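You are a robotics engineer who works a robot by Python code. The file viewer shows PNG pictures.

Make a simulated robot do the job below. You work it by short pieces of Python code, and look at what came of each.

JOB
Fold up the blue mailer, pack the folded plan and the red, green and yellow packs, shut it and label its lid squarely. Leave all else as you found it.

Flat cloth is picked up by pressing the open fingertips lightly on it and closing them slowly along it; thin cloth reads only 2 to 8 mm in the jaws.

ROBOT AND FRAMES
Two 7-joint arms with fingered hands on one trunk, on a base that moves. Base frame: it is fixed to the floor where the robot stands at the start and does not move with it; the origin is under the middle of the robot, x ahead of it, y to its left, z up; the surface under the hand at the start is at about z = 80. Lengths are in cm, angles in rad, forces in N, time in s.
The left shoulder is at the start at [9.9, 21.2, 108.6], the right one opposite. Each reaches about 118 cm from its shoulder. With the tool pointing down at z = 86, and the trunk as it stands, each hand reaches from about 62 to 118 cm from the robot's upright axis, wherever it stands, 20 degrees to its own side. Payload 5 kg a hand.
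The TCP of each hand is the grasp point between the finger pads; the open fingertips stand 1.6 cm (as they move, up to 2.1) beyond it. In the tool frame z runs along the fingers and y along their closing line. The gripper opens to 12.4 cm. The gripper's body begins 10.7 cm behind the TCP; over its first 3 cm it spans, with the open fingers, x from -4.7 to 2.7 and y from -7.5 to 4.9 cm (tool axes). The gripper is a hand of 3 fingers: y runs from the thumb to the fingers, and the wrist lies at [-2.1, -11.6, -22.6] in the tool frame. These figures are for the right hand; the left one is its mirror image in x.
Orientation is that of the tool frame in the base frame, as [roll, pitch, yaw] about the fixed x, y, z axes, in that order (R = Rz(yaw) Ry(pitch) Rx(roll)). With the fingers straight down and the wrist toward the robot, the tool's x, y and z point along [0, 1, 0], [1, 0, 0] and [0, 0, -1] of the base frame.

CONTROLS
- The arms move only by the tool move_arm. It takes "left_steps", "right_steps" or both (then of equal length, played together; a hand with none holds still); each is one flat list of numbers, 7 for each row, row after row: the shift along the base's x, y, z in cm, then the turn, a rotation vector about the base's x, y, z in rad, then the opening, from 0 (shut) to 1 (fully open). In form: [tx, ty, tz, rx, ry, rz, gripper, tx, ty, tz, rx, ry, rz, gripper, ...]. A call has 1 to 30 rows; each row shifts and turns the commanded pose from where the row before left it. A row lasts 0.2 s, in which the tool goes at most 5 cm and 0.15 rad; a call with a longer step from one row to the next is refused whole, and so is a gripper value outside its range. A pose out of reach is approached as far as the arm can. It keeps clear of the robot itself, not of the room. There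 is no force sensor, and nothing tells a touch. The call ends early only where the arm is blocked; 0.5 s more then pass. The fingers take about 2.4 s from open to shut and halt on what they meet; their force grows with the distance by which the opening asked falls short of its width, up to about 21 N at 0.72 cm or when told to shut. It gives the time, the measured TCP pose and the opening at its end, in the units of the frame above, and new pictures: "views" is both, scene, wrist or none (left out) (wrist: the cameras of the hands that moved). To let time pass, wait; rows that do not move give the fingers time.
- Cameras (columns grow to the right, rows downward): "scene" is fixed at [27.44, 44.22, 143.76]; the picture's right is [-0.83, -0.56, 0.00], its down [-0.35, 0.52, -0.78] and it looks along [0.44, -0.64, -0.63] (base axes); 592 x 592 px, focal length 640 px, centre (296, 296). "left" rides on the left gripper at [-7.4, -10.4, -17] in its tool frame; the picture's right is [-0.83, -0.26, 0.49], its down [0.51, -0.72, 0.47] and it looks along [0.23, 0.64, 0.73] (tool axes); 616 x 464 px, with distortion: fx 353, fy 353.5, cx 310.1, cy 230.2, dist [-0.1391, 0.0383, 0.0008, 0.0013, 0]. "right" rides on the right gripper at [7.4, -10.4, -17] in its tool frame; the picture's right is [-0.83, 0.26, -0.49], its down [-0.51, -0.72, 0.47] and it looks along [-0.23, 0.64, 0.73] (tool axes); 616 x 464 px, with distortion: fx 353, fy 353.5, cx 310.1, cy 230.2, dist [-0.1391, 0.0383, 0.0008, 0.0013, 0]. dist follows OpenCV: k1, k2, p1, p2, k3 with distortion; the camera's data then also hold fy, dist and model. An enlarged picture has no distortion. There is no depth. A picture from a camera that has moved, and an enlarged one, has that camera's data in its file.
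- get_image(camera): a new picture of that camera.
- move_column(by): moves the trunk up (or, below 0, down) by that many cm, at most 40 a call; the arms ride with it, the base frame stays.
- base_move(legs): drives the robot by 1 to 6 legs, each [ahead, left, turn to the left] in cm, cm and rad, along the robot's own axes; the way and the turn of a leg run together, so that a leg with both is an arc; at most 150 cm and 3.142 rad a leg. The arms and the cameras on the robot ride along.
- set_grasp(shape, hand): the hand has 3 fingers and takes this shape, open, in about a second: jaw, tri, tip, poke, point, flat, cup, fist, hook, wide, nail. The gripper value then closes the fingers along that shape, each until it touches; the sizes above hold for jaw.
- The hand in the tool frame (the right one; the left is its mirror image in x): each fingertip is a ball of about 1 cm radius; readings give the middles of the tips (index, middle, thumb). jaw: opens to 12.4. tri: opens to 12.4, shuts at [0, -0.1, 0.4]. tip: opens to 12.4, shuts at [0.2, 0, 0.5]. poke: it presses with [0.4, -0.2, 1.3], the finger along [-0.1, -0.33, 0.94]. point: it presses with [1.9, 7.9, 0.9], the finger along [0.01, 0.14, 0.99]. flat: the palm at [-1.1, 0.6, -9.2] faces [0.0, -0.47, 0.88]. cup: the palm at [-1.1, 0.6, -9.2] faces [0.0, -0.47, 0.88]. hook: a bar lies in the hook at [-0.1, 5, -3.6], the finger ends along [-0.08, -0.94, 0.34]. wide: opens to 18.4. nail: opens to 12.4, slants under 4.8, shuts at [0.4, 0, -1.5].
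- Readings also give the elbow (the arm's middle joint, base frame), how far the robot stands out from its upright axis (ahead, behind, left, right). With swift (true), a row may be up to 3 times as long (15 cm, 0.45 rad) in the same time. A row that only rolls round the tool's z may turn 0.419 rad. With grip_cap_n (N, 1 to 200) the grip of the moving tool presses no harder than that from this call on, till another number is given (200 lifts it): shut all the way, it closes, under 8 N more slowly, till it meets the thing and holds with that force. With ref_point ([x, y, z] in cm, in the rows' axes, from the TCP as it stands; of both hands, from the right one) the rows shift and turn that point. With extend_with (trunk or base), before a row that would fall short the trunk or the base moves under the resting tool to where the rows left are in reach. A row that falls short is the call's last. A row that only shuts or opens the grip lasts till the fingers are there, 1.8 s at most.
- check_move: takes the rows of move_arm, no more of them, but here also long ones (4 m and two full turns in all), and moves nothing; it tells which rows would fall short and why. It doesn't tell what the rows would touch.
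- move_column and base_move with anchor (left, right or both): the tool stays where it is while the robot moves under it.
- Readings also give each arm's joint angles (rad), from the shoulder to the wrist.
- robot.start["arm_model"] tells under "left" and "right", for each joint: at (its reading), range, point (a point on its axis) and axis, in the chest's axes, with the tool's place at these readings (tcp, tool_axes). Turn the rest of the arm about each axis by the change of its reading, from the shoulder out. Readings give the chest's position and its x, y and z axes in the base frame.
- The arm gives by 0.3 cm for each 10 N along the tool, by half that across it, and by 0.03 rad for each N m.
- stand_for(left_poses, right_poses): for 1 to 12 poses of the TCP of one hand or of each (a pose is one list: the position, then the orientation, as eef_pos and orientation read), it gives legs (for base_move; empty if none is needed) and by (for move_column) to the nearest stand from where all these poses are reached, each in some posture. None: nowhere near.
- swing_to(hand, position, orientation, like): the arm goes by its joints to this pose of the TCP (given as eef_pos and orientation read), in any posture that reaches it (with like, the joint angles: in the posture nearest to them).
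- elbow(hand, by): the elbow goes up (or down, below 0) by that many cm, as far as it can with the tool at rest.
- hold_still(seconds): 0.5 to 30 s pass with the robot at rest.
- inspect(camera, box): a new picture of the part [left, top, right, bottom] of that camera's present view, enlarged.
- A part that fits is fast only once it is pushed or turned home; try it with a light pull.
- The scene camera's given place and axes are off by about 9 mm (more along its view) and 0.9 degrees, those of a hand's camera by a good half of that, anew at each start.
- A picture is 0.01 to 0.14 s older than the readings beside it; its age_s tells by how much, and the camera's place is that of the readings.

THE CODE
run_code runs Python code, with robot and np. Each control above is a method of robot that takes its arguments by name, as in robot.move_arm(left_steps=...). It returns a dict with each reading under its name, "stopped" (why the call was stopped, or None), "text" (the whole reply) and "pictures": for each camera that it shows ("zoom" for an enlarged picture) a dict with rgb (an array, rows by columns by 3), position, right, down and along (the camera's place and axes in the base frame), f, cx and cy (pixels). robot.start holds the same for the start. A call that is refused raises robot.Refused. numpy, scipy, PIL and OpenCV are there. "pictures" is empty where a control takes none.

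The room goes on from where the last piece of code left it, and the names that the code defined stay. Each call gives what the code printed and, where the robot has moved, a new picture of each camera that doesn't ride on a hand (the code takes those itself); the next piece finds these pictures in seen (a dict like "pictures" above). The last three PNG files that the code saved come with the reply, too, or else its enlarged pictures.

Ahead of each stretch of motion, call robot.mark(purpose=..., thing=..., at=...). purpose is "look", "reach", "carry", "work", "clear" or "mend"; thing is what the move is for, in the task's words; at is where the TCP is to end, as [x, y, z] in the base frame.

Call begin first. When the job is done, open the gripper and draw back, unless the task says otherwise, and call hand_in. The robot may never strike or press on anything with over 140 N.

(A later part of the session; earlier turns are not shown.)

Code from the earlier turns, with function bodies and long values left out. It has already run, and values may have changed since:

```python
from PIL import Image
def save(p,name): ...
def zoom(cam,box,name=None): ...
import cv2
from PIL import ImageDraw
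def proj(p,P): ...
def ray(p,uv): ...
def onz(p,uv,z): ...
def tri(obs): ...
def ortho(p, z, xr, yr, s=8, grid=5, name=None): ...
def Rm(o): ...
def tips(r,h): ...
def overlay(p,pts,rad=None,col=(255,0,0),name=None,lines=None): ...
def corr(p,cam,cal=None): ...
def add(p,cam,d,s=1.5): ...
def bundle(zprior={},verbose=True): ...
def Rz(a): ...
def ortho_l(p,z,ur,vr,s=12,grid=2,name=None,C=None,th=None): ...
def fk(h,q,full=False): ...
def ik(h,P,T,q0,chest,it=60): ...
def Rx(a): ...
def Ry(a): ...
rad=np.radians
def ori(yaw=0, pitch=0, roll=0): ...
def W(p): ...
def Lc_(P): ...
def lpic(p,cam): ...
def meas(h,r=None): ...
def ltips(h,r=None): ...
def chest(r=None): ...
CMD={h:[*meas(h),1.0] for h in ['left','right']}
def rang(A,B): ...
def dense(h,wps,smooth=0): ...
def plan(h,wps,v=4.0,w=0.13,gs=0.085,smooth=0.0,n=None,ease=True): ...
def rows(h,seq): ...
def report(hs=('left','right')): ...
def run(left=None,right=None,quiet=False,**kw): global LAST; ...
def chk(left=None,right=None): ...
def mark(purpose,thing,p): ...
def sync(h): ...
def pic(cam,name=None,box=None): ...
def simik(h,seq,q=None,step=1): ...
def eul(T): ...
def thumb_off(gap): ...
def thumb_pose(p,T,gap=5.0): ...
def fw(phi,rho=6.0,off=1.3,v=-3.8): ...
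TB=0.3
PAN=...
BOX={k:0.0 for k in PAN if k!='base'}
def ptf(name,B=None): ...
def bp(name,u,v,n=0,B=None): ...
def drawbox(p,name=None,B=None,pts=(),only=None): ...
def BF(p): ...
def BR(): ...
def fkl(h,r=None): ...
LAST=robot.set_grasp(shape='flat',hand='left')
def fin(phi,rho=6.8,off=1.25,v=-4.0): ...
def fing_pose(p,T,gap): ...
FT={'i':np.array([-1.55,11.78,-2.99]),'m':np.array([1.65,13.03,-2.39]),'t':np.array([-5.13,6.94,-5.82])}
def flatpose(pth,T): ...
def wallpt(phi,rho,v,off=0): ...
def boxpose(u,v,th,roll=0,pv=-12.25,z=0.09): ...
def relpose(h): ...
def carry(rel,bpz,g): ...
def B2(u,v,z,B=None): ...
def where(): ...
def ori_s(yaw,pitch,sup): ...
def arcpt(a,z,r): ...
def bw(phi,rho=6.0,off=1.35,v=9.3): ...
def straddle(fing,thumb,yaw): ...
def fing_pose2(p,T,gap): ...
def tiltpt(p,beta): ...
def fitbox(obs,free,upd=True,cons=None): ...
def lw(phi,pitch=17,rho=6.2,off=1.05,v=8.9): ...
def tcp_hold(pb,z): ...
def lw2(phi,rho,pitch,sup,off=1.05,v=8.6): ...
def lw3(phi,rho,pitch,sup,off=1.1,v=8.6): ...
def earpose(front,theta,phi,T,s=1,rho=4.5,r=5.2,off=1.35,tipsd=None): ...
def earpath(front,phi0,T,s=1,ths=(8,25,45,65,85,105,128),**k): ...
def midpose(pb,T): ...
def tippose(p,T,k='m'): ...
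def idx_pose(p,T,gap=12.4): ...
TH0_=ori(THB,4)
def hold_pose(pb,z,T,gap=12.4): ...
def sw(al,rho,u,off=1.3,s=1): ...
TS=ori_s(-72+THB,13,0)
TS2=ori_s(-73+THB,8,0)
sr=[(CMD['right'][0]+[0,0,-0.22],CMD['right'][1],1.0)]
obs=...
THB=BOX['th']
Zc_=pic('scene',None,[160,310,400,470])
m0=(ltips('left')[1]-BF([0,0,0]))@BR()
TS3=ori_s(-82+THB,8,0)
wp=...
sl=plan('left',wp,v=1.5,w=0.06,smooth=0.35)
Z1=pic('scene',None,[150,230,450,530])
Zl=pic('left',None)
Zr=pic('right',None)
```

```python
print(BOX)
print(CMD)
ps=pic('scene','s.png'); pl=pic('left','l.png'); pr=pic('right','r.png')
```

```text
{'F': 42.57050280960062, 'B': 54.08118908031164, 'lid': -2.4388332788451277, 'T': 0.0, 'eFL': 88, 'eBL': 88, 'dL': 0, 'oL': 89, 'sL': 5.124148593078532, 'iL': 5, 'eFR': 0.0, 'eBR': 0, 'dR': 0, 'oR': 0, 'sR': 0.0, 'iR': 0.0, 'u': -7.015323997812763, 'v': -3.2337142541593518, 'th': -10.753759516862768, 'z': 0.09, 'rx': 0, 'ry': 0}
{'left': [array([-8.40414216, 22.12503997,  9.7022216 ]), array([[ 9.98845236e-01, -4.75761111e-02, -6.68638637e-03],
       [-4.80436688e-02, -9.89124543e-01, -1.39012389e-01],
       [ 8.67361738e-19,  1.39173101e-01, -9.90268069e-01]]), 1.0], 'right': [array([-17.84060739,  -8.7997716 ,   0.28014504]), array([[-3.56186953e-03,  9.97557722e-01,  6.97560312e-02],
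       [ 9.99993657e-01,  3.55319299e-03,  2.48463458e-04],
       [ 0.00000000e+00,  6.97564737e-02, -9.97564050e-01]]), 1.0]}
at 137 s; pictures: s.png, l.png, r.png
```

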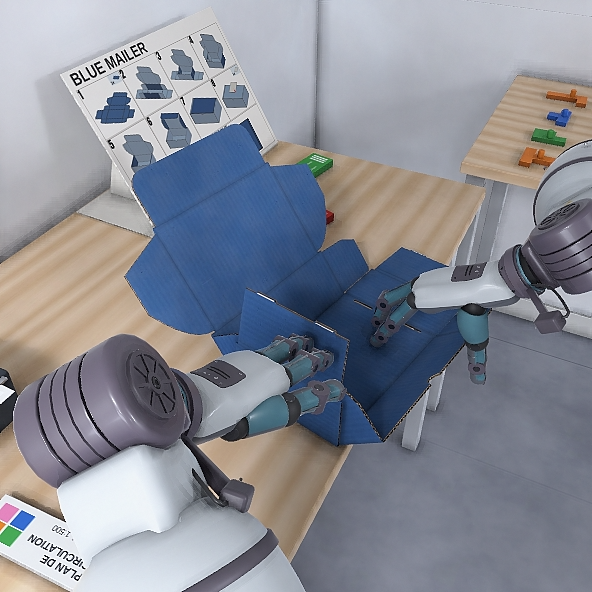

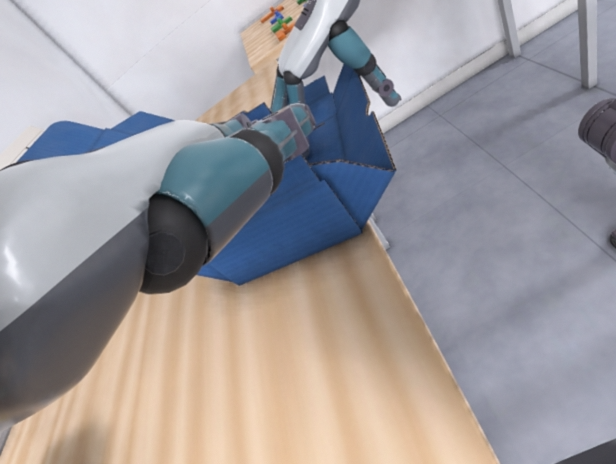

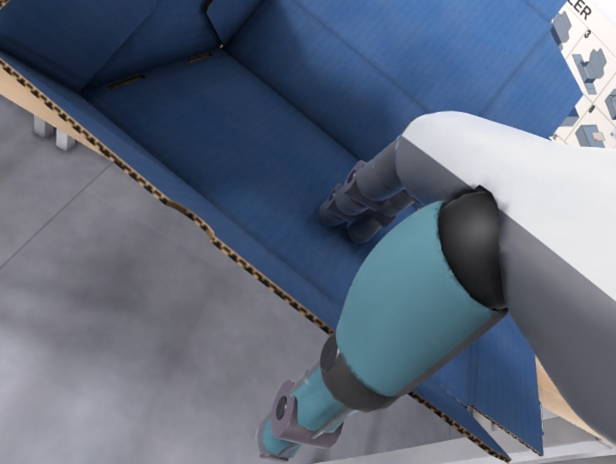

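```python
for k,v in PAN.items(): print(k,v)
print(FT, TB)
report()
z=pic('scene',None,[200,200,480,480]); drawbox(z,'z1.png',pts=list(ltips('left'))+list(ltips('right')))
z2=pic('scene','z2.png',[60,0,280,220])
z3=pic('scene','z3.png',[200,200,480,480])
```

```text
base (None, None, None, [(-8, -12.25), (8, -12.25), (8, 12.25), (-8, 12.25)])
F ('base', (-8, 0), (0, 1, 0), [(-8, -12.1), (-15.73, -12.1), (-15.73, 12.1), (-8, 12.1)])
B ('base', (8, 0), (0, -1, 0), [(8, -12.1), (15.9, -12.1), (15.9, 12.1), (8, 12.1)])
lid ('B', (15.9, 0), (0, -1, 0), [(15.9, -11.25), (31.4, -11.25), (31.4, 11.25), (15.9, 11.25)])
T ('lid', (31.35, 0), (0, -1, 0), [(31.35, -10.8), (36.8, -10.8), (38.1, -10.2), (38.7, -8.8), (38.7, 8.8), (38.1, 10.2), (36.8, 10.8), (31.35, 10.8)])
eFL ('F', (0, 11.95), (1, 0, 0), [(-8.3, 11.95), (-8.4, 19.3), (-8.7, 19.6), (-13.95, 19.6), (-15.17, 17.05), (-15.5, 11.95)])
eBL ('B', (0, 11.95), (1, 0, 0), [(8.3, 11.95), (8.4, 19.3), (8.7, 19.6), (14.0, 19.6), (15.17, 17.05), (15.5, 11.95)])
dL ('lid', (0, 11.1), (1, 0, 0), [(16.2, 11.1), (16.8, 13), (18.2, 15), (20.2, 16.8), (22.65, 18.17), (28.2, 18.17), (30.7, 11.1)])
oL ('base', (0, 12.25), (1, 0, 0), [(-8.08, 12.25), (-8.08, 20.1), (8.08, 20.1), (8.08, 12.25)])
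sL ('oL', (0, 20.1), (1, 0, 0), [(-7.7, 20.1), (-7.7, 20.75), (7.7, 20.75), (7.7, 20.1)])
iL ('sL', (0, 20.75), (1, 0, 0), [(-7.65, 20.75), (-7.35, 28.52), (-5.7, 28.52), (-5.5, 28.85), (-2.9, 28.85), (-2.7, 28.52), (2.7, 28.52), (2.9, 28.85), (5.5, 28.85), (5.7, 28.52), (7.35, 28.52), (7.65, 20.75)])
eFR ('F', (0, -11.95), (-1, 0, 0), [(-8.3, -11.95), (-8.4, -19.3), (-8.7, -19.6), (-13.95, -19.6), (-15.17, -17.05), (-15.5, -11.95)])
eBR ('B', (0, -11.95), (-1, 0, 0), [(8.3, -11.95), (8.4, -19.3), (8.7, -19.6), (14.0, -19.6), (15.17, -17.05), (15.5, -11.95)])
dR ('lid', (0, -11.1), (-1, 0, 0), [(16.2, -11.1), (16.8, -13), (18.2, -15), (20.2, -16.8), (22.65, -18.17), (28.2, -18.17), (30.7, -11.1)])
oR ('base', (0, -12.25), (-1, 0, 0), [(-8.08, -12.25), (-8.08, -20.1), (8.08, -20.1), (8.08, -12.25)])
sR ('oR', (0, -20.1), (-1, 0, 0), [(-7.7, -20.1), (-7.7, -20.75), (7.7, -20.75), (7.7, -20.1)])
iR ('sR', (0, -20.75), (-1, 0, 0), [(-7.65, -20.75), (-7.35, -28.52), (-5.7, -28.52), (-5.5, -28.85), (-2.9, -28.85), (-2.7, -28.52), (2.7, -28.52), (2.9, -28.85), (5.5, -28.85), (5.7, -28.52), (7.35, -28.52), (7.65, -20.75)])
{'i': array([-1.6 , 11.75, -2.85]), 'm': array([ 1.49, 12.75, -1.89]), 't': array([-5.13,  6.94, -5.82])} 0.3
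left tcp [-8.46 22.09  9.82] err [-0.06 -0.03  0.12] rot [-0.    -0.001  0.005] gap 11.91 tips [[-10.55, 10.98, 14.48], [-7.44, 9.54, 14.28], [-13.83, 16.31, 16.5]] q [1.463, 0.764, -0.431, 1.765, 1.759, -1.686, -0.817]
right tcp [-17.64  -8.81   1.  ] err [ 0.2  -0.01  0.72] rot [-0.002 -0.033 -0.003] gap 11.74 tips [[-10.49, -7.86, 1.31], [-10.43, -10.41, 1.25], [-24.87, -8.79, 0.15]] q [1.805, 0.845, -1.332, 2.443, 0.597, -1.672, 1.445]
at 140 s; pictures: z1.png, z2.png, z3.png
```

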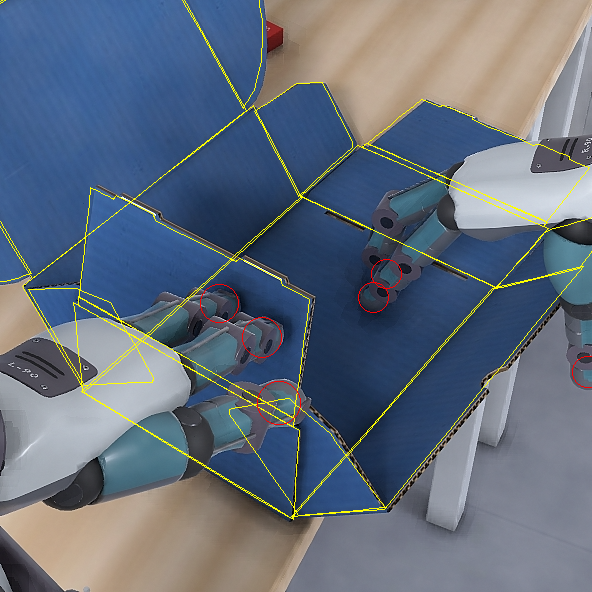

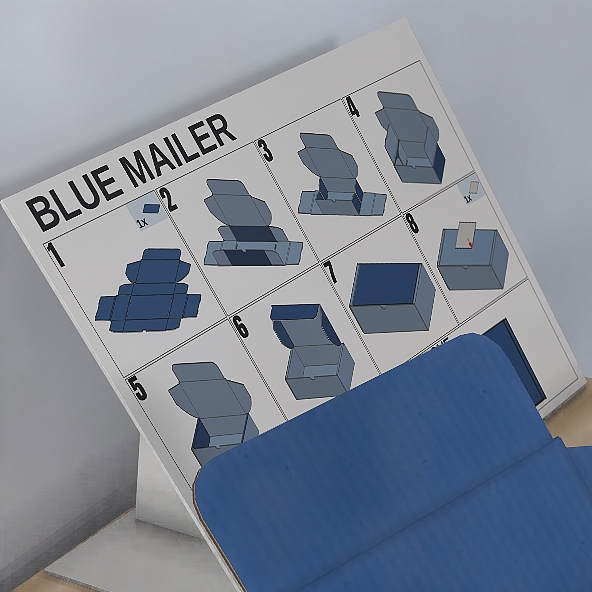

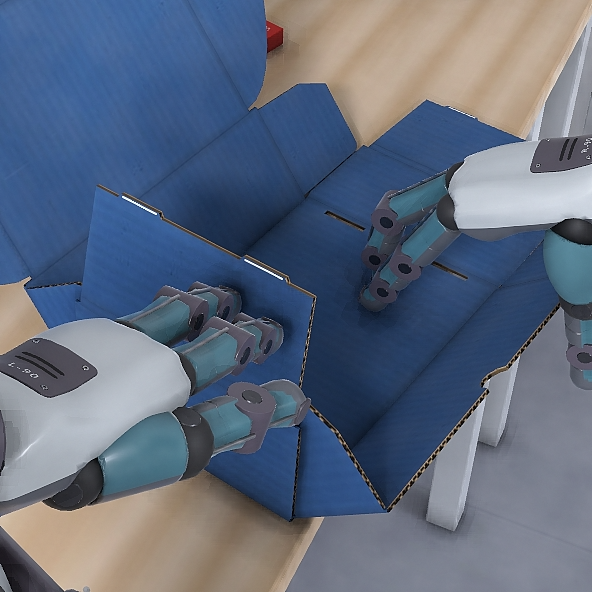

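```python
def orthoP(p,O,ex,ey,xr,yr,s=20,grid=2,name=None):
    O,ex,ey=map(lambda a:np.array(a,float),(O,ex,ey))
    xs=xr[0]+np.arange(int((xr[1]-xr[0])*s))/s; ys=yr[1]-np.arange(int((yr[1]-yr[0])*s))/s
    X,Y=np.meshgrid(xs,ys); P=O+X[...,None]*ex+Y[...,None]*ey
    uv=proj(p,P).astype(np.float32)
    I=Image.fromarray(cv2.remap(p['rgb'],uv[...,0],uv[...,1],cv2.INTER_CUBIC)); D=ImageDraw.Draw(I,'RGBA')
    if grid:
        for x in np.arange(np.ceil(xr[0]/grid)*grid,xr[1],grid):
            D.line([((x-xr[0])*s,0),((x-xr[0])*s,I.size[1])],fill=(255,255,0,60)); D.text(((x-xr[0])*s+2,2),'%g'%x,fill=(255,0,0,255))
        for y in np.arange(np.ceil(yr[0]/grid)*grid,yr[1],grid):
            D.line([(0,(yr[1]-y)*s),(I.size[0],(yr[1]-y)*s)],fill=(255,255,0,60)); D.text((2,(yr[1]-y)*s-11),'%g'%y,fill=(255,0,0,255))
    if name: I.save(name)
    return I
zl=pic('left','z1.png',[250,0,430,150])
orthoP(zl,[0,-8.8,0],[-1,0,0],[0,0,1],(4,34),(-4,22),name='z2.png')
zs=pic('scene',None,[340,220,560,440])
orthoP(zs,[0,-8.8,0],[-1,0,0],[0,0,1],(4,34),(-4,22),name='z3.png')
for h in ('left','right'): print([j['range'] for j in robot.start['arm_model'][h]['joints']] if 'joints' in robot.start['arm_model'][h] else robot.start['arm_model'][h])
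```

```text
{'at': [1.70309, 0.54367, -0.51121, 1.87029, 0.71489, -1.93295, 0.63251], 'range': [[-1.15192, 2.96706], [-0.40143, 2.56563], [-2.56563, 2.56563], [0.03491, 2.51327], [-2.86234, 2.86234], [-2.00713, 2.00713], [-3.00197, 3.00197]], 'point': [[2.0, 12.79, 0.0], [2.0, 21.17, 0.0], [14.18, 28.6, 1.62], [43.07, 44.41, 8.63], [44.42, 37.93, 21.62], [40.8, 21.34, 46.38], [46.06, 21.34, 44.79]], 'axis': [[0.0, -1.0, 0.0], [-0.132, 0.0, 0.9912], [-0.8484, -0.5172, -0.113], [0.5117, -0.7464, -0.4254], [0.1207, 0.5527, -0.8246], [-0.1712, -0.8066, -0.5657], [-0.9571, 0.0001, 0.2896]], 'slides': [False, False, False, False, False, False, False], 'tcp': [63.45, 19.2, 35.01], 'tool_axes': [[0.0, 1.0, -0.0001], [0.8073, 0.0, 0.5901], [0.5901, -0.0001, -0.8073]]}
{'at': [0.45221, 2.08933, 0.14731, 2.08288, 1.54043, -0.76288, 0.78697], 'range': [[-1.15192, 2.96706], [-0.40143, 2.56563], [-2.56563, 2.56563], [0.03491, 2.51327], [-2.86234, 2.86234], [-2.00713, 2.00713], [-3.00197, 3.00197]], 'point': [[2.0, -12.8, 0.0], [2.0, -21.17, 0.0], [-1.11, -33.64, 6.4], [-5.36, -62.47, 23.29], [7.2, -58.15, 29.29], [32.22, -43.46, 37.05], [37.48, -43.46, 35.46]], 'axis': [[0.0, -1.0, 0.0], [-0.8995, 0.0, -0.4369], [-0.2165, -0.8686, 0.4458], [-0.5074, 0.4902, 0.7087], [0.8332, 0.489, 0.2582], [0.2044, -0.7062, 0.6778], [0.9573, -0.0003, -0.2891]], 'slides': [False, False, False, False, False, False, False], 'tcp': [54.88, -41.33, 25.69], 'tool_axes': [[0.0004, 1.0, 0.0003], [0.807, -0.0005, 0.5906], [0.5906, 0.0, -0.807]]}
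at 143 s; pictures: z1.png, z2.png, z3.png
```

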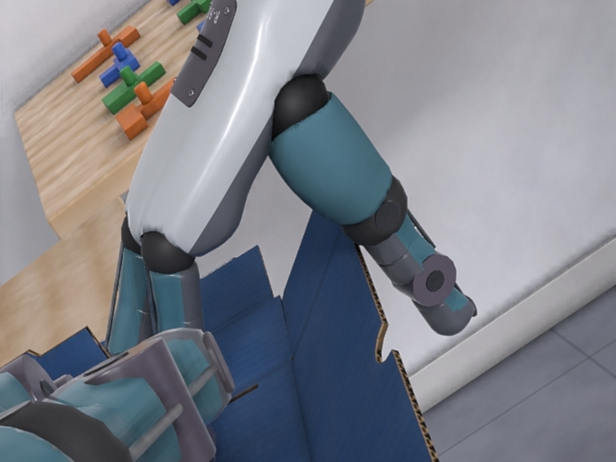

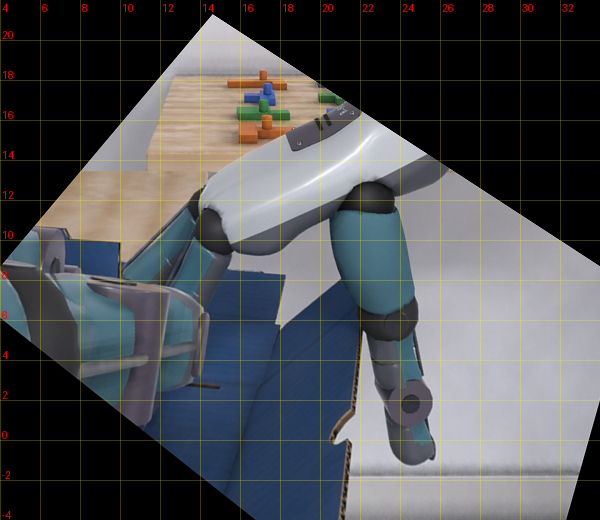

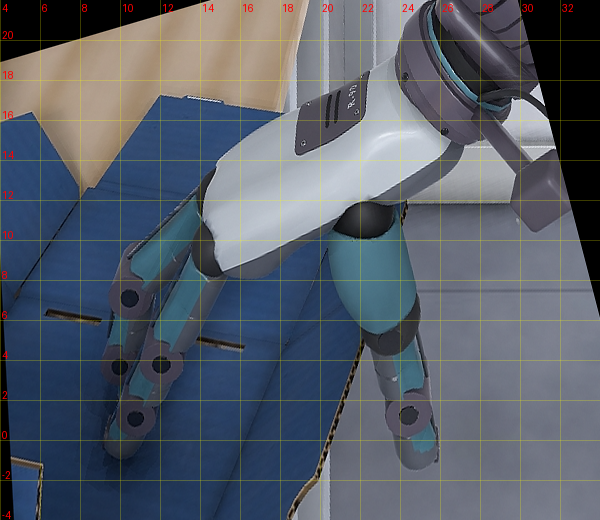

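```python
T=CMD['right'][1]
PH=CMD['right'][0]+T@np.array([-0.35,7.15,0.45])
tg=fing_pose2(PH+np.array([0,0,0.1]),T,7.0)
mark('work','front wall of the blue mailer',tg[0])
seq=plan('right',[tg],gs=0.05)
print(len(seq))
run(None,seq)
z=pic('scene','z1.png',[200,200,480,480]); pl=pic('left','l.png'); pr=pic('right','r.png')
```

```text
11
right tcp [-15.44  -8.65   1.29] err [-0.29  0.14  0.72] rot [ 0.    -0.027  0.004] gap 9.69 tips [[-9.97, -7.73, 1.18], [-9.95, -10.07, 1.49], [-21.09, -8.68, 0.31]] q [1.81, 0.836, -1.312, 2.384, 0.625, -1.635, 1.403]
at 151 s; pictures: scene, z1.png, l.png, r.png
```

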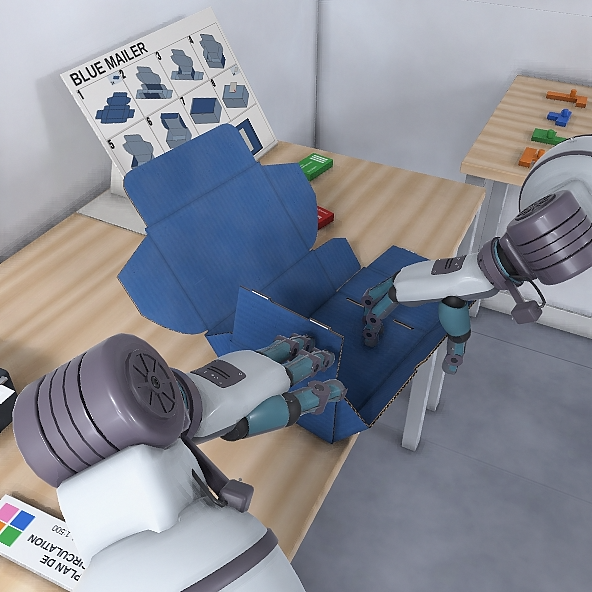

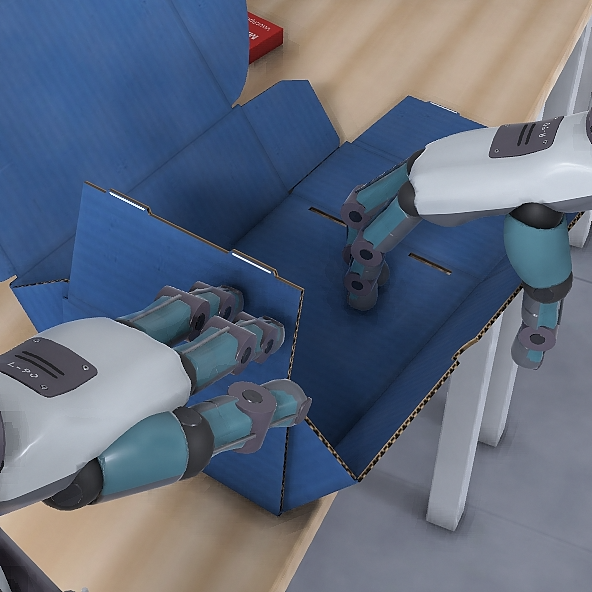

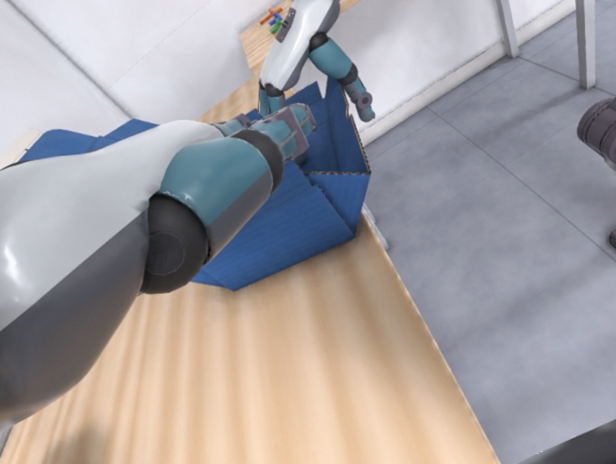

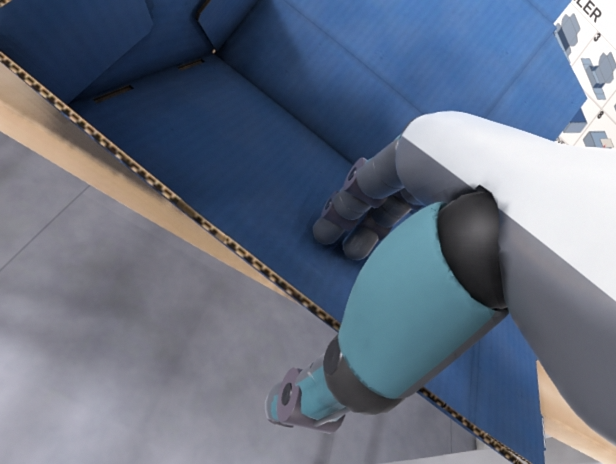

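```python
obs=[(z,'oL',-8.08,12.25,0,(281,513)),(z,'iL',-7.35,28.52,0,(303,288)),(z,'iL',7.35,28.52,0,(83,181)),
(z,'F',-15.73,12.1,0,(358,481)),(z,'B',15.9,12.1,0,(11,286)),(z,'iR',7.35,-28.52,0,(409,96)),(z,'oR',8.08,-20.1,0,(348,142)),(z,'base',8,-12.25,0,(290,193)),
(pr,'base',8,12.0,0,(215,51)),(pl,'oL',8.08,12.25,0,(234,291)),(pl,'oL',-8.08,12.25,0,(356,236)),(pl,'F',-15.73,12.1,0,(369,174))]
fitbox(obs,['u','v','th','F','B','oL','sL'])
drawbox(z,'z1.png',pts=list(ltips('left'))+list(ltips('right'))); drawbox(pr,'r.png'); drawbox(pl,'l.png')
def inbox(P): R,t=ptf('base'); return (np.array(P)-t)@R
print(inbox(ltips('left')).round(1), inbox(ltips('right')).round(1))
print(LAST['text'])
```

```text
{'u': -6.14, 'v': -3.26, 'th': -10.36, 'F': 53.27, 'B': 53.88, 'oL': 90.67, 'sL': 5.63} res [[1, 1], [-1, 1], [1, -1], [-3, 0], [0, -3], [0, 0], [-2, 0], [0, 0], [-1, 3], [1, -2], [2, -1], [3, 0]]
[[ -7.1  13.1  14.5]
 [ -3.8  12.1  14.1]
 [-11.2  17.8  16.5]] [[ -3.   -5.1   1.1]
 [ -2.5  -7.4   1.4]
 [-13.7  -8.    0.2]]
time_s: 151.3
left_eef_pos: [53.03, 13.75, 89.99]
left_orientation: [2.999, -0.001, 0.082]
left_finger_gap: 11.91
left_shape: flat
left_fingertips: [[-1.61, 11.73, -3.06], [1.5, 13.1, -2.44], [-5.11, 6.88, -5.79]]
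left_joint angles: [1.463, 0.764, -0.429, 1.763, 1.763, -1.688, -0.822]
left_elbow: [18.37, 40.63, 86.89]
right_eef_pos: [50.18, -17.49, 81.36]
right_orientation: [3.045, 0.0, 1.707]
right_finger_gap: 9.69
right_shape: jaw
right_fingertips: [[0.88, 5.44, 0.64], [-1.46, 5.47, 0.33], [0.01, -5.72, 0.43]]
right_joint angles: [1.81, 0.836, -1.312, 2.384, 0.625, -1.635, 1.403]
right_elbow: [36.14, -65.32, 96.17]
right joints allow a turn about the tool's z of: [1.396, -4.363]
trunk travel left (down, up): [-27.5, 28.8]
robot x, y, heading: [-12.57, -16.89, 0.129]
stands out: [77.6, 29.8, 62.8, 62.7]
chest position: [-4.66, -15.75, 109.8]
chest axes: [[0.8016, 0.1027, -0.589], [-0.1272, 0.9919, -0.0002], [0.5841, 0.0751, 0.8082]]
at 151 s; pictures: z1.png, r.png, l.png
```

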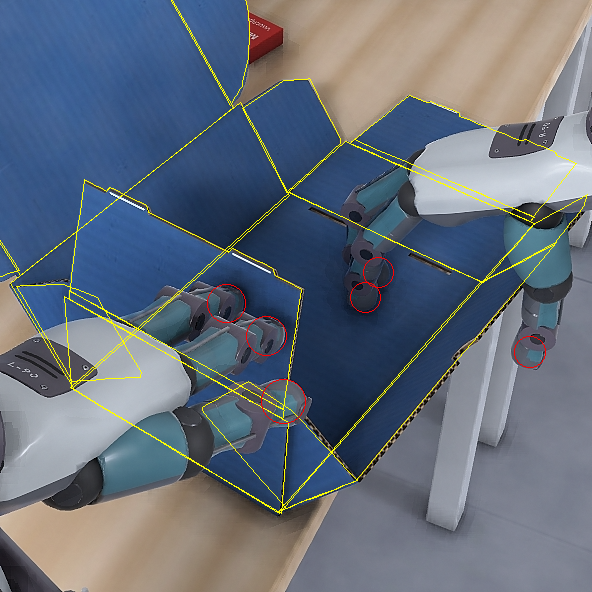

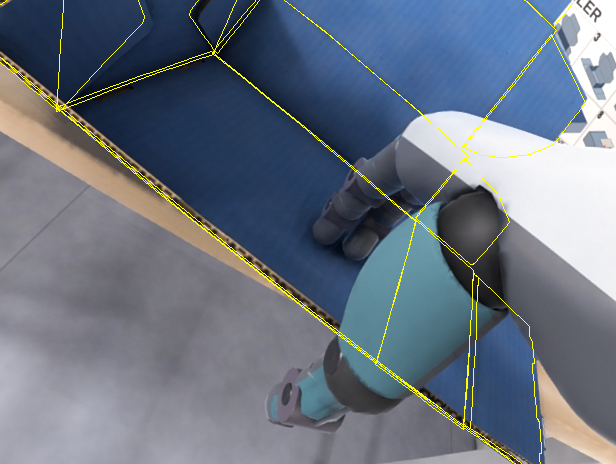

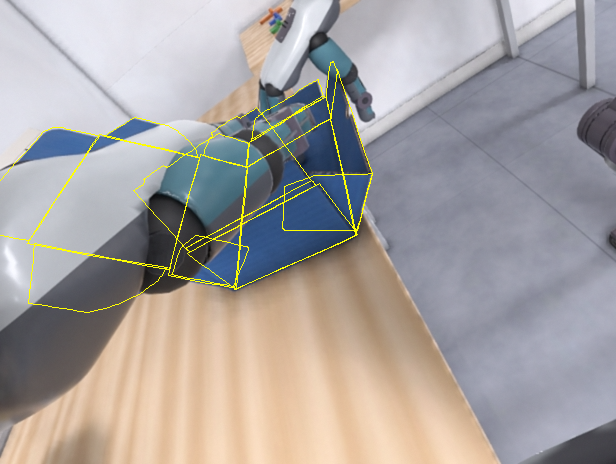

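```python
tp=ltips('right'); PH=np.array([-10.15,-8.95,0.55])
wps=[fing_pose2(PH,ori(0.2,p),g) for p,g in ((2,9.1),(-6,8.5),(-15,7.2))]
seq=plan('right',wps,w=0.06,gs=0.06)
print(len(seq)); simik('right',seq,step=2); chk(None,seq)
print(CMD['right'][0],[ (s[0].round(2),round(s[2]*12.4,1)) for s in seq])
```

```text
10
0 [-15.2  -8.8   0.6] [ 1.88  0.85 -1.39  2.37  0.67 -1.6   1.44] 0.0 0.0 elbow [-35. -55.  18.]
2 [-15.5  -8.7   0.7] [ 1.96  0.85 -1.47  2.36  0.72 -1.57  1.48] 0.0 0.0 elbow [-35. -55.  21.]
4 [-15.5  -8.6   1.1] [ 2.02  0.84 -1.49  2.33  0.83 -1.55  1.47] 0.0 0.0 elbow [-34. -54.  23.]
6 [-15.1  -8.6   1.7] [ 2.07  0.83 -1.5   2.26  0.98 -1.53  1.43] 0.0 0.0 elbow [-33. -54.  24.]
8 [-14.5  -8.6   2.1] [ 2.11  0.81 -1.51  2.18  1.12 -1.52  1.37] 0.0 0.0 elbow [-33. -53.  26.]
9 [-14.4  -8.6   2.2] [ 2.12  0.81 -1.52  2.17  1.15 -1.52  1.36] 0.0 0.0 elbow [-32. -53.  26.]
every row is in reach
right fingertips at the last pose, as now bent (base frame): [[56.2, -15.7, 80.2], [56.5, -18.1, 80.4], [45.6, -18.1, 83.2]]
[-15.14720154  -8.79017797   0.56848751] [(array([-15.2 ,  -8.77,   0.59]), 7.2), (array([-15.37,  -8.72,   0.67]), 7.9), (array([-15.53,  -8.66,   0.75]), 8.6), (array([-15.64,  -8.62,   0.86]), 9.1), (array([-15.49,  -8.62,   1.14]), 8.8), (array([-15.34,  -8.62,   1.42]), 8.6), (array([-15.11,  -8.62,   1.67]), 8.2), (array([-14.82,  -8.62,   1.88]), 7.8), (array([-14.53,  -8.62,   2.09]), 7.3), (array([-14.43,  -8.61,   2.16]), 7.2)]
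at 151 s; pictures: scene
```

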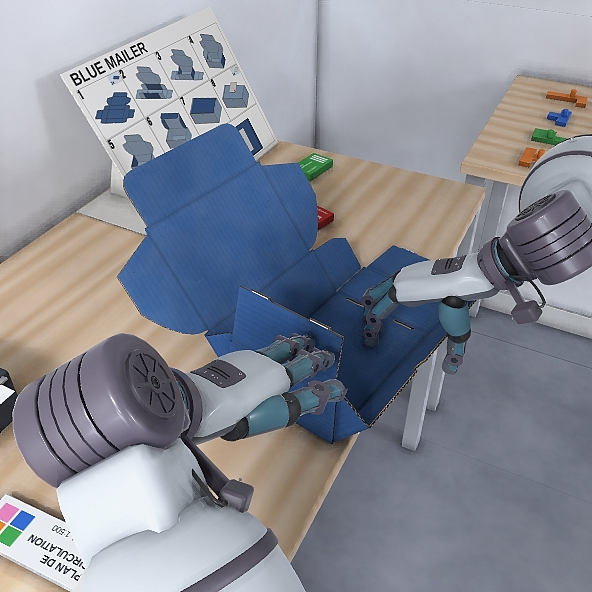

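```python
mark('work','front wall of the blue mailer',seq[-1][0])
seq=[(p,T,(max(g,9.0/12.4) if i<3 else g)) for i,(p,T,g) in enumerate(seq)]
run(None,seq)
z=pic('scene','z1.png',[200,200,480,480]); pl=pic('left','l.png'); pr=pic('right','r.png')
```

```text
right tcp [-14.22  -8.53   2.8 ] err [0.21 0.08 0.64] rot [ 0.01  -0.026 -0.004] gap 7.22 tips [[-10.03, -7.7, 1.33], [-9.91, -10.11, 1.26], [-19.04, -8.51, 3.69]] q [1.88, 0.777, -1.225, 2.183, 1.045, -1.682, 1.286]
at 154 s; pictures: scene, z1.png, l.png, r.png
```

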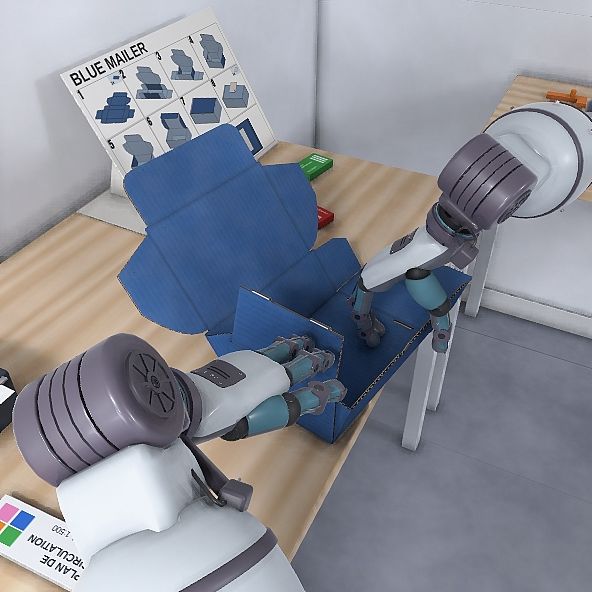

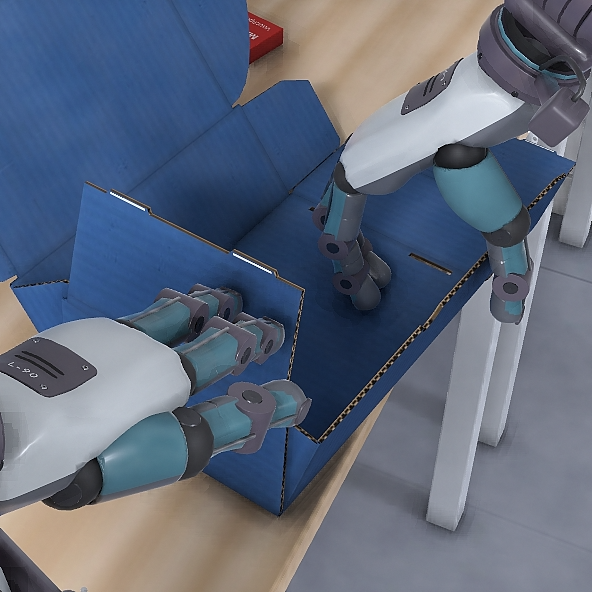

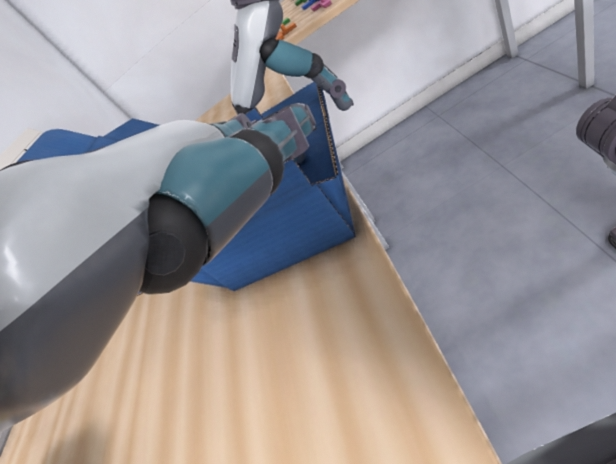

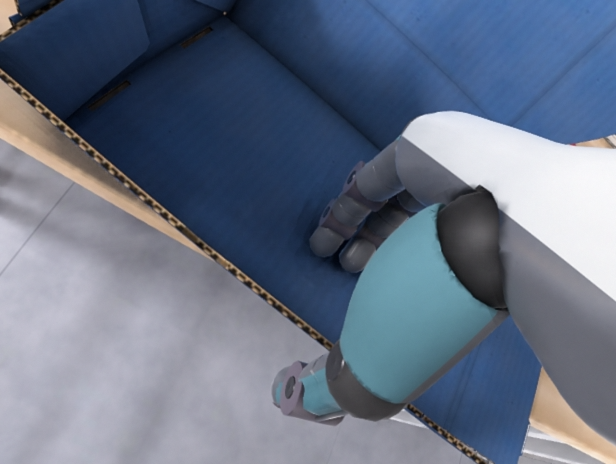

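```python
obs=[(z,'oL',-8.08,12.25,0,(280,514)),(z,'iL',-7.35,28.52,0,(304,288)),(z,'iL',7.35,28.52,0,(84,181)),
(z,'F',-15.73,12.1,0,(319,441)),(z,'B',15.9,12.1,0,(11,286)),(z,'base',8,-12.25,0,(290,193)),
(pr,'base',8,12.0,0,(226,13)),(pl,'oL',8.08,12.25,0,(234,291)),(pl,'oL',-8.08,12.25,0,(355,236)),(pl,'F',-15.73,12.1,0,(340,175))]
fitbox(obs,['u','v','th','F','B','oL','sL'])
print(inbox(ltips('left')).round(1), inbox(ltips('right')).round(1))
zr=pic('right','z2.png',[0,0,260,196])
```

```text
{'u': -6.04, 'v': -3.23, 'th': -9.91, 'F': 73.97, 'B': 55.23, 'oL': 89.21, 'sL': 9.52} res [[2, -1], [-1, 0], [1, -1], [-2, 3], [0, -2], [-3, 0], [1, 1], [1, -1], [3, -2], [0, 2]]
[[ -7.1  13.1  14.5]
 [ -3.9  12.1  13.9]
 [-11.2  17.8  16.5]] [[ -3.2  -5.1   1.2]
 [ -2.6  -7.4   1.2]
 [-11.9  -7.4   3.6]]
at 154 s; pictures: z2.png
```

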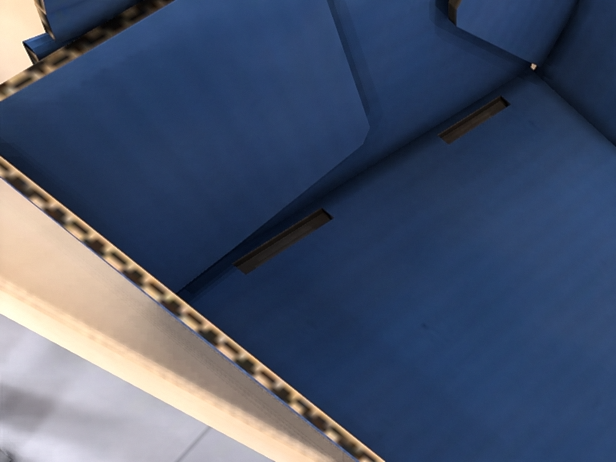

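```python
seq=plan('right',[fing_pose2(PH,ori(0.2,-18.5),5.8)],w=0.05,gs=0.04)
mark('work','front wall of the blue mailer',seq[-1][0])
run(None,seq)
mark('work','left side wall of the blue mailer',CMD['left'][0])
LAST=robot.set_grasp(shape='jaw',hand='left')
report()
z=pic('scene','z1.png',[200,200,480,480]); pl=pic('left','l.png'); pr=pic('right','r.png')
print(inbox(ltips('left')).round(1), inbox(ltips('right')).round(1))
```

```text
right tcp [-13.64  -8.57   2.79] err [0.02 0.04 0.59] rot [ 0.003 -0.013 -0.006] gap 5.11 tips [[-10.87, -7.76, 1.43], [-10.39, -9.98, 1.29], [-17.63, -8.51, 3.65]] q [1.897, 0.759, -1.232, 2.122, 1.119, -1.691, 1.257]
left tcp [-8.63 21.97  9.91] err [-0.22 -0.15  0.21] rot [-0.002 -0.003 -0.001] gap 12.01 tips [[-9.85, 14.75, 10.6], [-7.54, 14.56, 10.63], [-9.35, 28.22, 8.47]] q [1.466, 0.763, -0.429, 1.763, 1.765, -1.689, -0.824]
right tcp [-13.62  -8.47   2.93] err [0.04 0.14 0.73] rot [ 0.008 -0.022 -0.001] gap 5.96 tips [[-10.03, -7.65, 1.29], [-9.84, -10.0, 1.27], [-17.59, -8.52, 3.73]] q [1.897, 0.761, -1.23, 2.128, 1.115, -1.688, 1.257]
[[-6.8 17.1 10.5]
 [-4.5 17.3 10.5]
 [-8.7 30.4  8.4]] [[ -3.2  -5.    1.2]
 [ -2.6  -7.3   1.2]
 [-10.5  -7.2   3.6]]
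at 156 s; pictures: scene, z1.png, l.png, r.png
```

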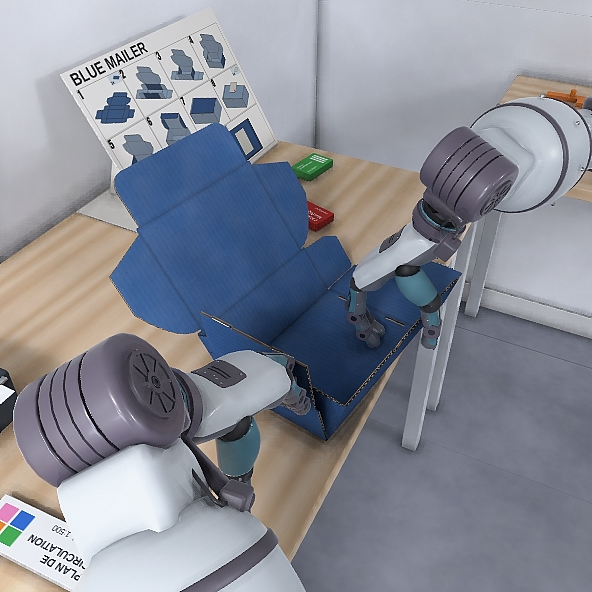

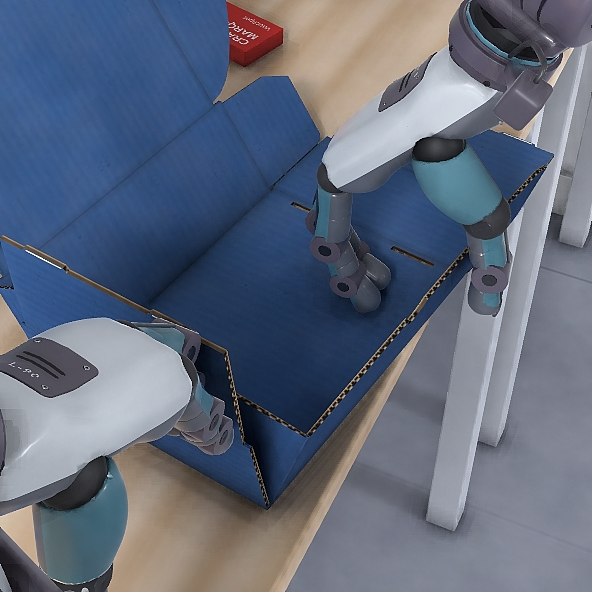

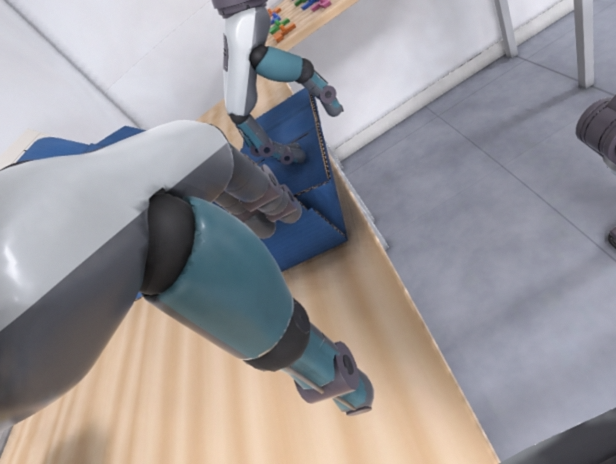

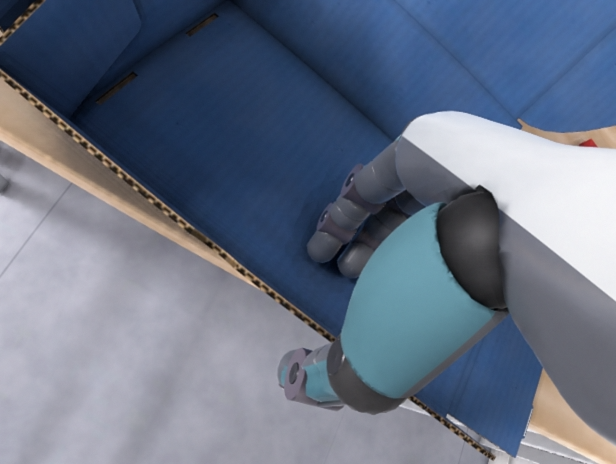

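```python
obs=[(z,'oL',-8.08,12.25,0,(268,507)),(z,'iL',-7.35,28.52,0,(226,350)),(z,'iL',7.35,28.52,0,(1,236)),
(z,'F',-15.73,12.1,0,(306,435)),(z,'base',8,-12.25,0,(272,188)),(z,'oR',8.08,-20.1,0,(328,137)),(z,'eFR',-13.95,-19.6,0,(553,156)),(z,'B',15.9,-12.1,0,(223,103)),
(pr,'base',8,12.0,0,(232,2)),(pl,'oL',-8.08,12.25,0,(347,239)),(pl,'F',-15.73,12.1,0,(333,180))]
fitbox(obs,['u','v','th','F','B','oL','sL'])
print(inbox(ltips('left')).round(1), inbox(ltips('right')).round(1))
drawbox(z,'z1.png',pts=list(ltips('left'))+list(ltips('right')))
```

```text
{'u': -5.09, 'v': -3.33, 'th': -9.21, 'F': 73.47, 'B': 52.75, 'oL': 70.05, 'sL': 6.41} res [[3, -1], [-1, 1], [1, -1], [0, 2], [1, 0], [0, 0], [-8, 10], [-1, -4], [1, -2], [2, -2], [-1, 1]]
[[-7.6 17.1 10.5]
 [-5.3 17.3 10.5]
 [-9.3 30.5  8.4]] [[ -4.2  -5.1   1.2]
 [ -3.6  -7.3   1.2]
 [-11.5  -7.1   3.6]]
at 156 s; pictures: z1.png
```

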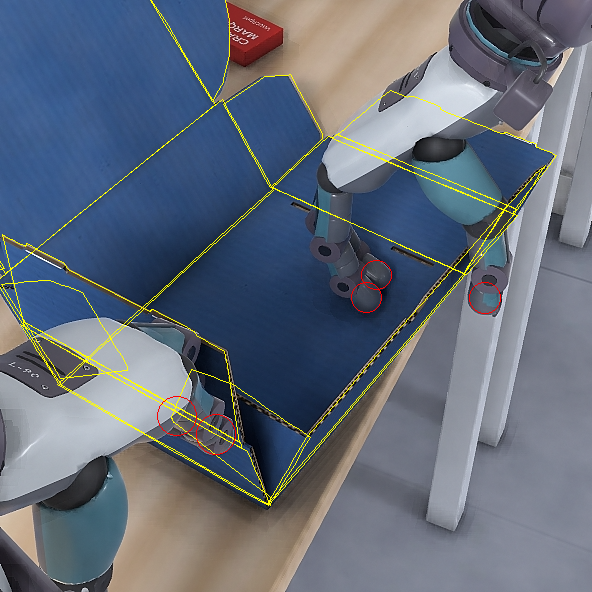

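```python
def jaw_f(h,p,T,gap):
    sx=0.35 if h=='left' else -0.35
    return (np.array(p,float)-T@np.array([sx,gap/2+0.95,0.45]),T,gap/12.4)
def iw_pt(beta,rho,u,o=89,s=1,n=-1.35):
    k='L' if s>0 else 'R'
    B=dict(BOX); B['o'+k]=o; B['s'+k]=beta/2; B['i'+k]=beta/2
    return bp('i'+k,u,s*(20.75+rho),n,B)
def iw_pose(beta,pitch,gap,u=-1.5,o=89,s=1,rho0=6.0,dy=0):
    rho=rho0-1.1*rad(max(0,beta-8)-(30-pitch))
    T=ori(-90*s+BOX['th']+dy,pitch)
    return jaw_f('left' if s>0 else 'right',iw_pt(beta,rho,u,o,s),T,gap)
wps=[iw_pose(6,30,8,o=70,rho0=5.8),iw_pose(7,30,8,o=80),iw_pose(8,30,8),iw_pose(28,28,8),iw_pose(48,24,8)]
rest=[iw_pose(b,p,g) for b,p,g in ((70,18,8),(90,10,7),(110,4,5.5),(130,0,4.2),(150,0,2.8),(170,0,1.5),(180,0,1))]
seq=plan('left',wps,v=1.6,w=0.08,gs=0.07,smooth=0.5)
print(len(seq)); q=simik('left',seq,step=3); simik('left',rest,q)
for w_ in wps+rest:
    T=w_[1]; g=w_[2]*12.4
    print(inbox(w_[0]+T@np.array([0.35,g/2+0.95,0.45])).round(1), inbox(w_[0]+T@thumb_off(g)).round(1))
chk(seq)
```

```text
13
0 [-8.1 21.9  9.8] [ 1.57  0.88 -0.63  1.74  1.89 -1.54 -0.88] 0.0 0.0 elbow [-40.  57.  12.]
3 [-5.4 20.2 10.6] [ 1.6   0.85 -0.68  1.6   2.08 -1.48 -1.03] 0.0 0.0 elbow [-39.  55.  12.]
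6 [-3.5 17.9 11.6] [ 1.56  0.74 -0.58  1.5   2.12 -1.53 -1.08] 0.0 0.0 elbow [-37.  52.   9.]
9 [-4.2 13.7 12.4] [ 1.56  0.69 -0.58  1.56  2.08 -1.49 -1.01] 0.0 0.0 elbow [-36.  50.   8.]
12 [-4.7 10.5 11.3] [ 1.61  0.69 -0.68  1.6   2.01 -1.45 -0.96] 0.0 0.0 elbow [-35.  50.   9.]
0 [-4.9  9.4 10.2] [ 1.67  0.69 -0.77  1.63  1.95 -1.44 -0.92] 0.0 0.0 elbow [-34.  50.  11.]
1 [-5.1  8.4  9.2] [ 1.76  0.7  -0.89  1.65  1.89 -1.44 -0.87] 0.0 0.0 elbow [-32.  50.  14.]
2 [-5.2  7.7  8. ] [ 1.83  0.7  -1.    1.67  1.84 -1.43 -0.83] 0.0 0.0 elbow [-31.  50.  16.]
3 [-5.2  7.6  6.8] [ 1.87  0.7  -1.08  1.68  1.81 -1.42 -0.81] 0.0 0.0 elbow [-31.  49.  18.]
4 [-5.1  7.9  5.7] [ 1.87  0.71 -1.11  1.68  1.82 -1.4  -0.83] 0.0 0.0 elbow [-31.  50.  18.]
5 [-5.1  8.4  5.1] [ 1.87  0.72 -1.12  1.67  1.82 -1.39 -0.84] 0.0 0.0 elbow [-31.  50.  18.]
6 [-5.   8.7  5. ] [ 1.87  0.72 -1.12  1.67  1.83 -1.38 -0.85] 0.0 0.0 elbow [-32.  50.  18.]
[-1.5 17.7 13.2] [-1.8 26.4  8.3]
[-1.5 15.2 14.2] [-1.8 23.9  9.2]
[-1.5 12.8 14.4] [-1.9 21.5  9.5]
[-1.5 10.7 13.9] [-1.8 19.6  9.3]
[-1.5  9.  12.8] [-1.9 18.2  8.8]
[-1.5  7.7 11.2] [-1.8 17.3  8.2]
[-1.5  7.1  9.5] [-1.8 16.   8. ]
[-1.5  7.2  7.7] [-1.8 14.7  7.3]
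[-1.5  7.8  6.3] [-1.9 14.   6.4]
[-1.5  8.8  5.2] [-1.8 13.6  5.3]
[-1.5  9.9  4.6] [-1.8 13.4  4.7]
[-1.5 10.5  4.5] [-1.8 13.5  4.6]
every row is in reach
left fingertips at the last pose, as now bent (base frame): [[57.2, -3.9, 94.1], [59.5, -4.2, 94.1], [57.4, 8.4, 88.4]]
at 156 s; pictures: scene
```

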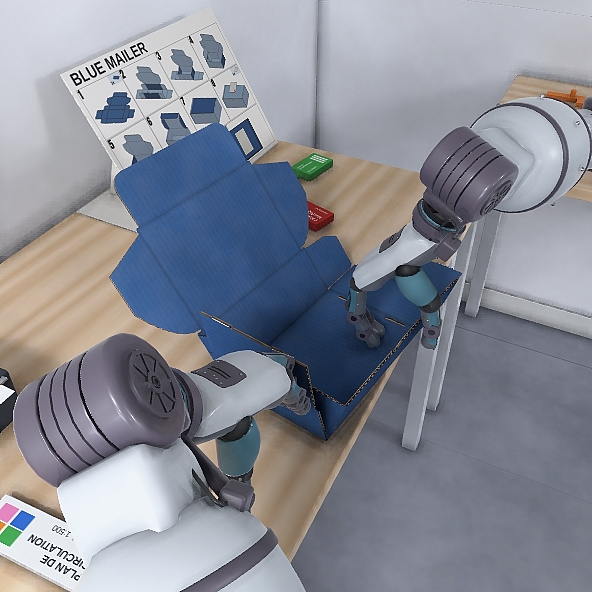

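```python
UL=-2.3
p0=ltips('left')[:2].mean(0)
wps=[jaw_f('left',p0+np.array([0.6,0.6,0.1]),ori(-95,22),10.5),iw_pose(5,30,8,u=UL,o=66,rho0=5.8),iw_pose(7,30,8,u=UL,o=78),iw_pose(8,30,8,u=UL),iw_pose(28,28,8,u=UL),iw_pose(48,24,8,u=UL)]
seq=plan('left',wps,v=1.4,w=0.09,gs=0.07,smooth=0.5)
print(len(seq))
mark('work','left inner wall of the blue mailer',seq[-1][0])
run(seq)
z=pic('scene','z1.png',[180,200,460,480]); pl=pic('left','l.png'); pr=pic('right','r.png')
report(); print(inbox(ltips('left')).round(1), inbox(ltips('right')).round(1))
```

```text
15
left tcp [-5.75 10.63 11.47] err [-0.24 -0.03  0.16] rot [-0.002 -0.003  0.001] gap 8.13 tips [[-7.4, 6.11, 12.9], [-4.93, 5.64, 13.02], [-5.06, 15.06, 8.99]] q [1.487, 0.564, -0.438, 1.637, 1.861, -1.604, -0.888]
left tcp [-5.75 10.63 11.47] err [-0.24 -0.03  0.16] rot [-0.002 -0.003  0.001] gap 8.13 tips [[-7.4, 6.11, 12.9], [-4.93, 5.64, 13.02], [-5.06, 15.06, 8.99]] q [1.487, 0.564, -0.438, 1.637, 1.861, -1.604, -0.888]
right tcp [-13.55  -8.47   3.06] err [0.11 0.14 0.86] rot [ 0.011 -0.02  -0.   ] gap 5.9 tips [[-10.0, -7.56, 1.42], [-10.06, -9.98, 1.49], [-17.68, -8.52, 3.89]] q [1.895, 0.763, -1.229, 2.124, 1.119, -1.682, 1.253]
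[[-3.8  8.9 12.8]
 [-1.3  8.9 12.9]
 [-2.9 18.2  8.9]] [[ -4.2  -5.    1.3]
 [ -3.8  -7.4   1.4]
 [-11.6  -7.1   3.8]]
at 160 s; pictures: scene, z1.png, l.png, r.png
```

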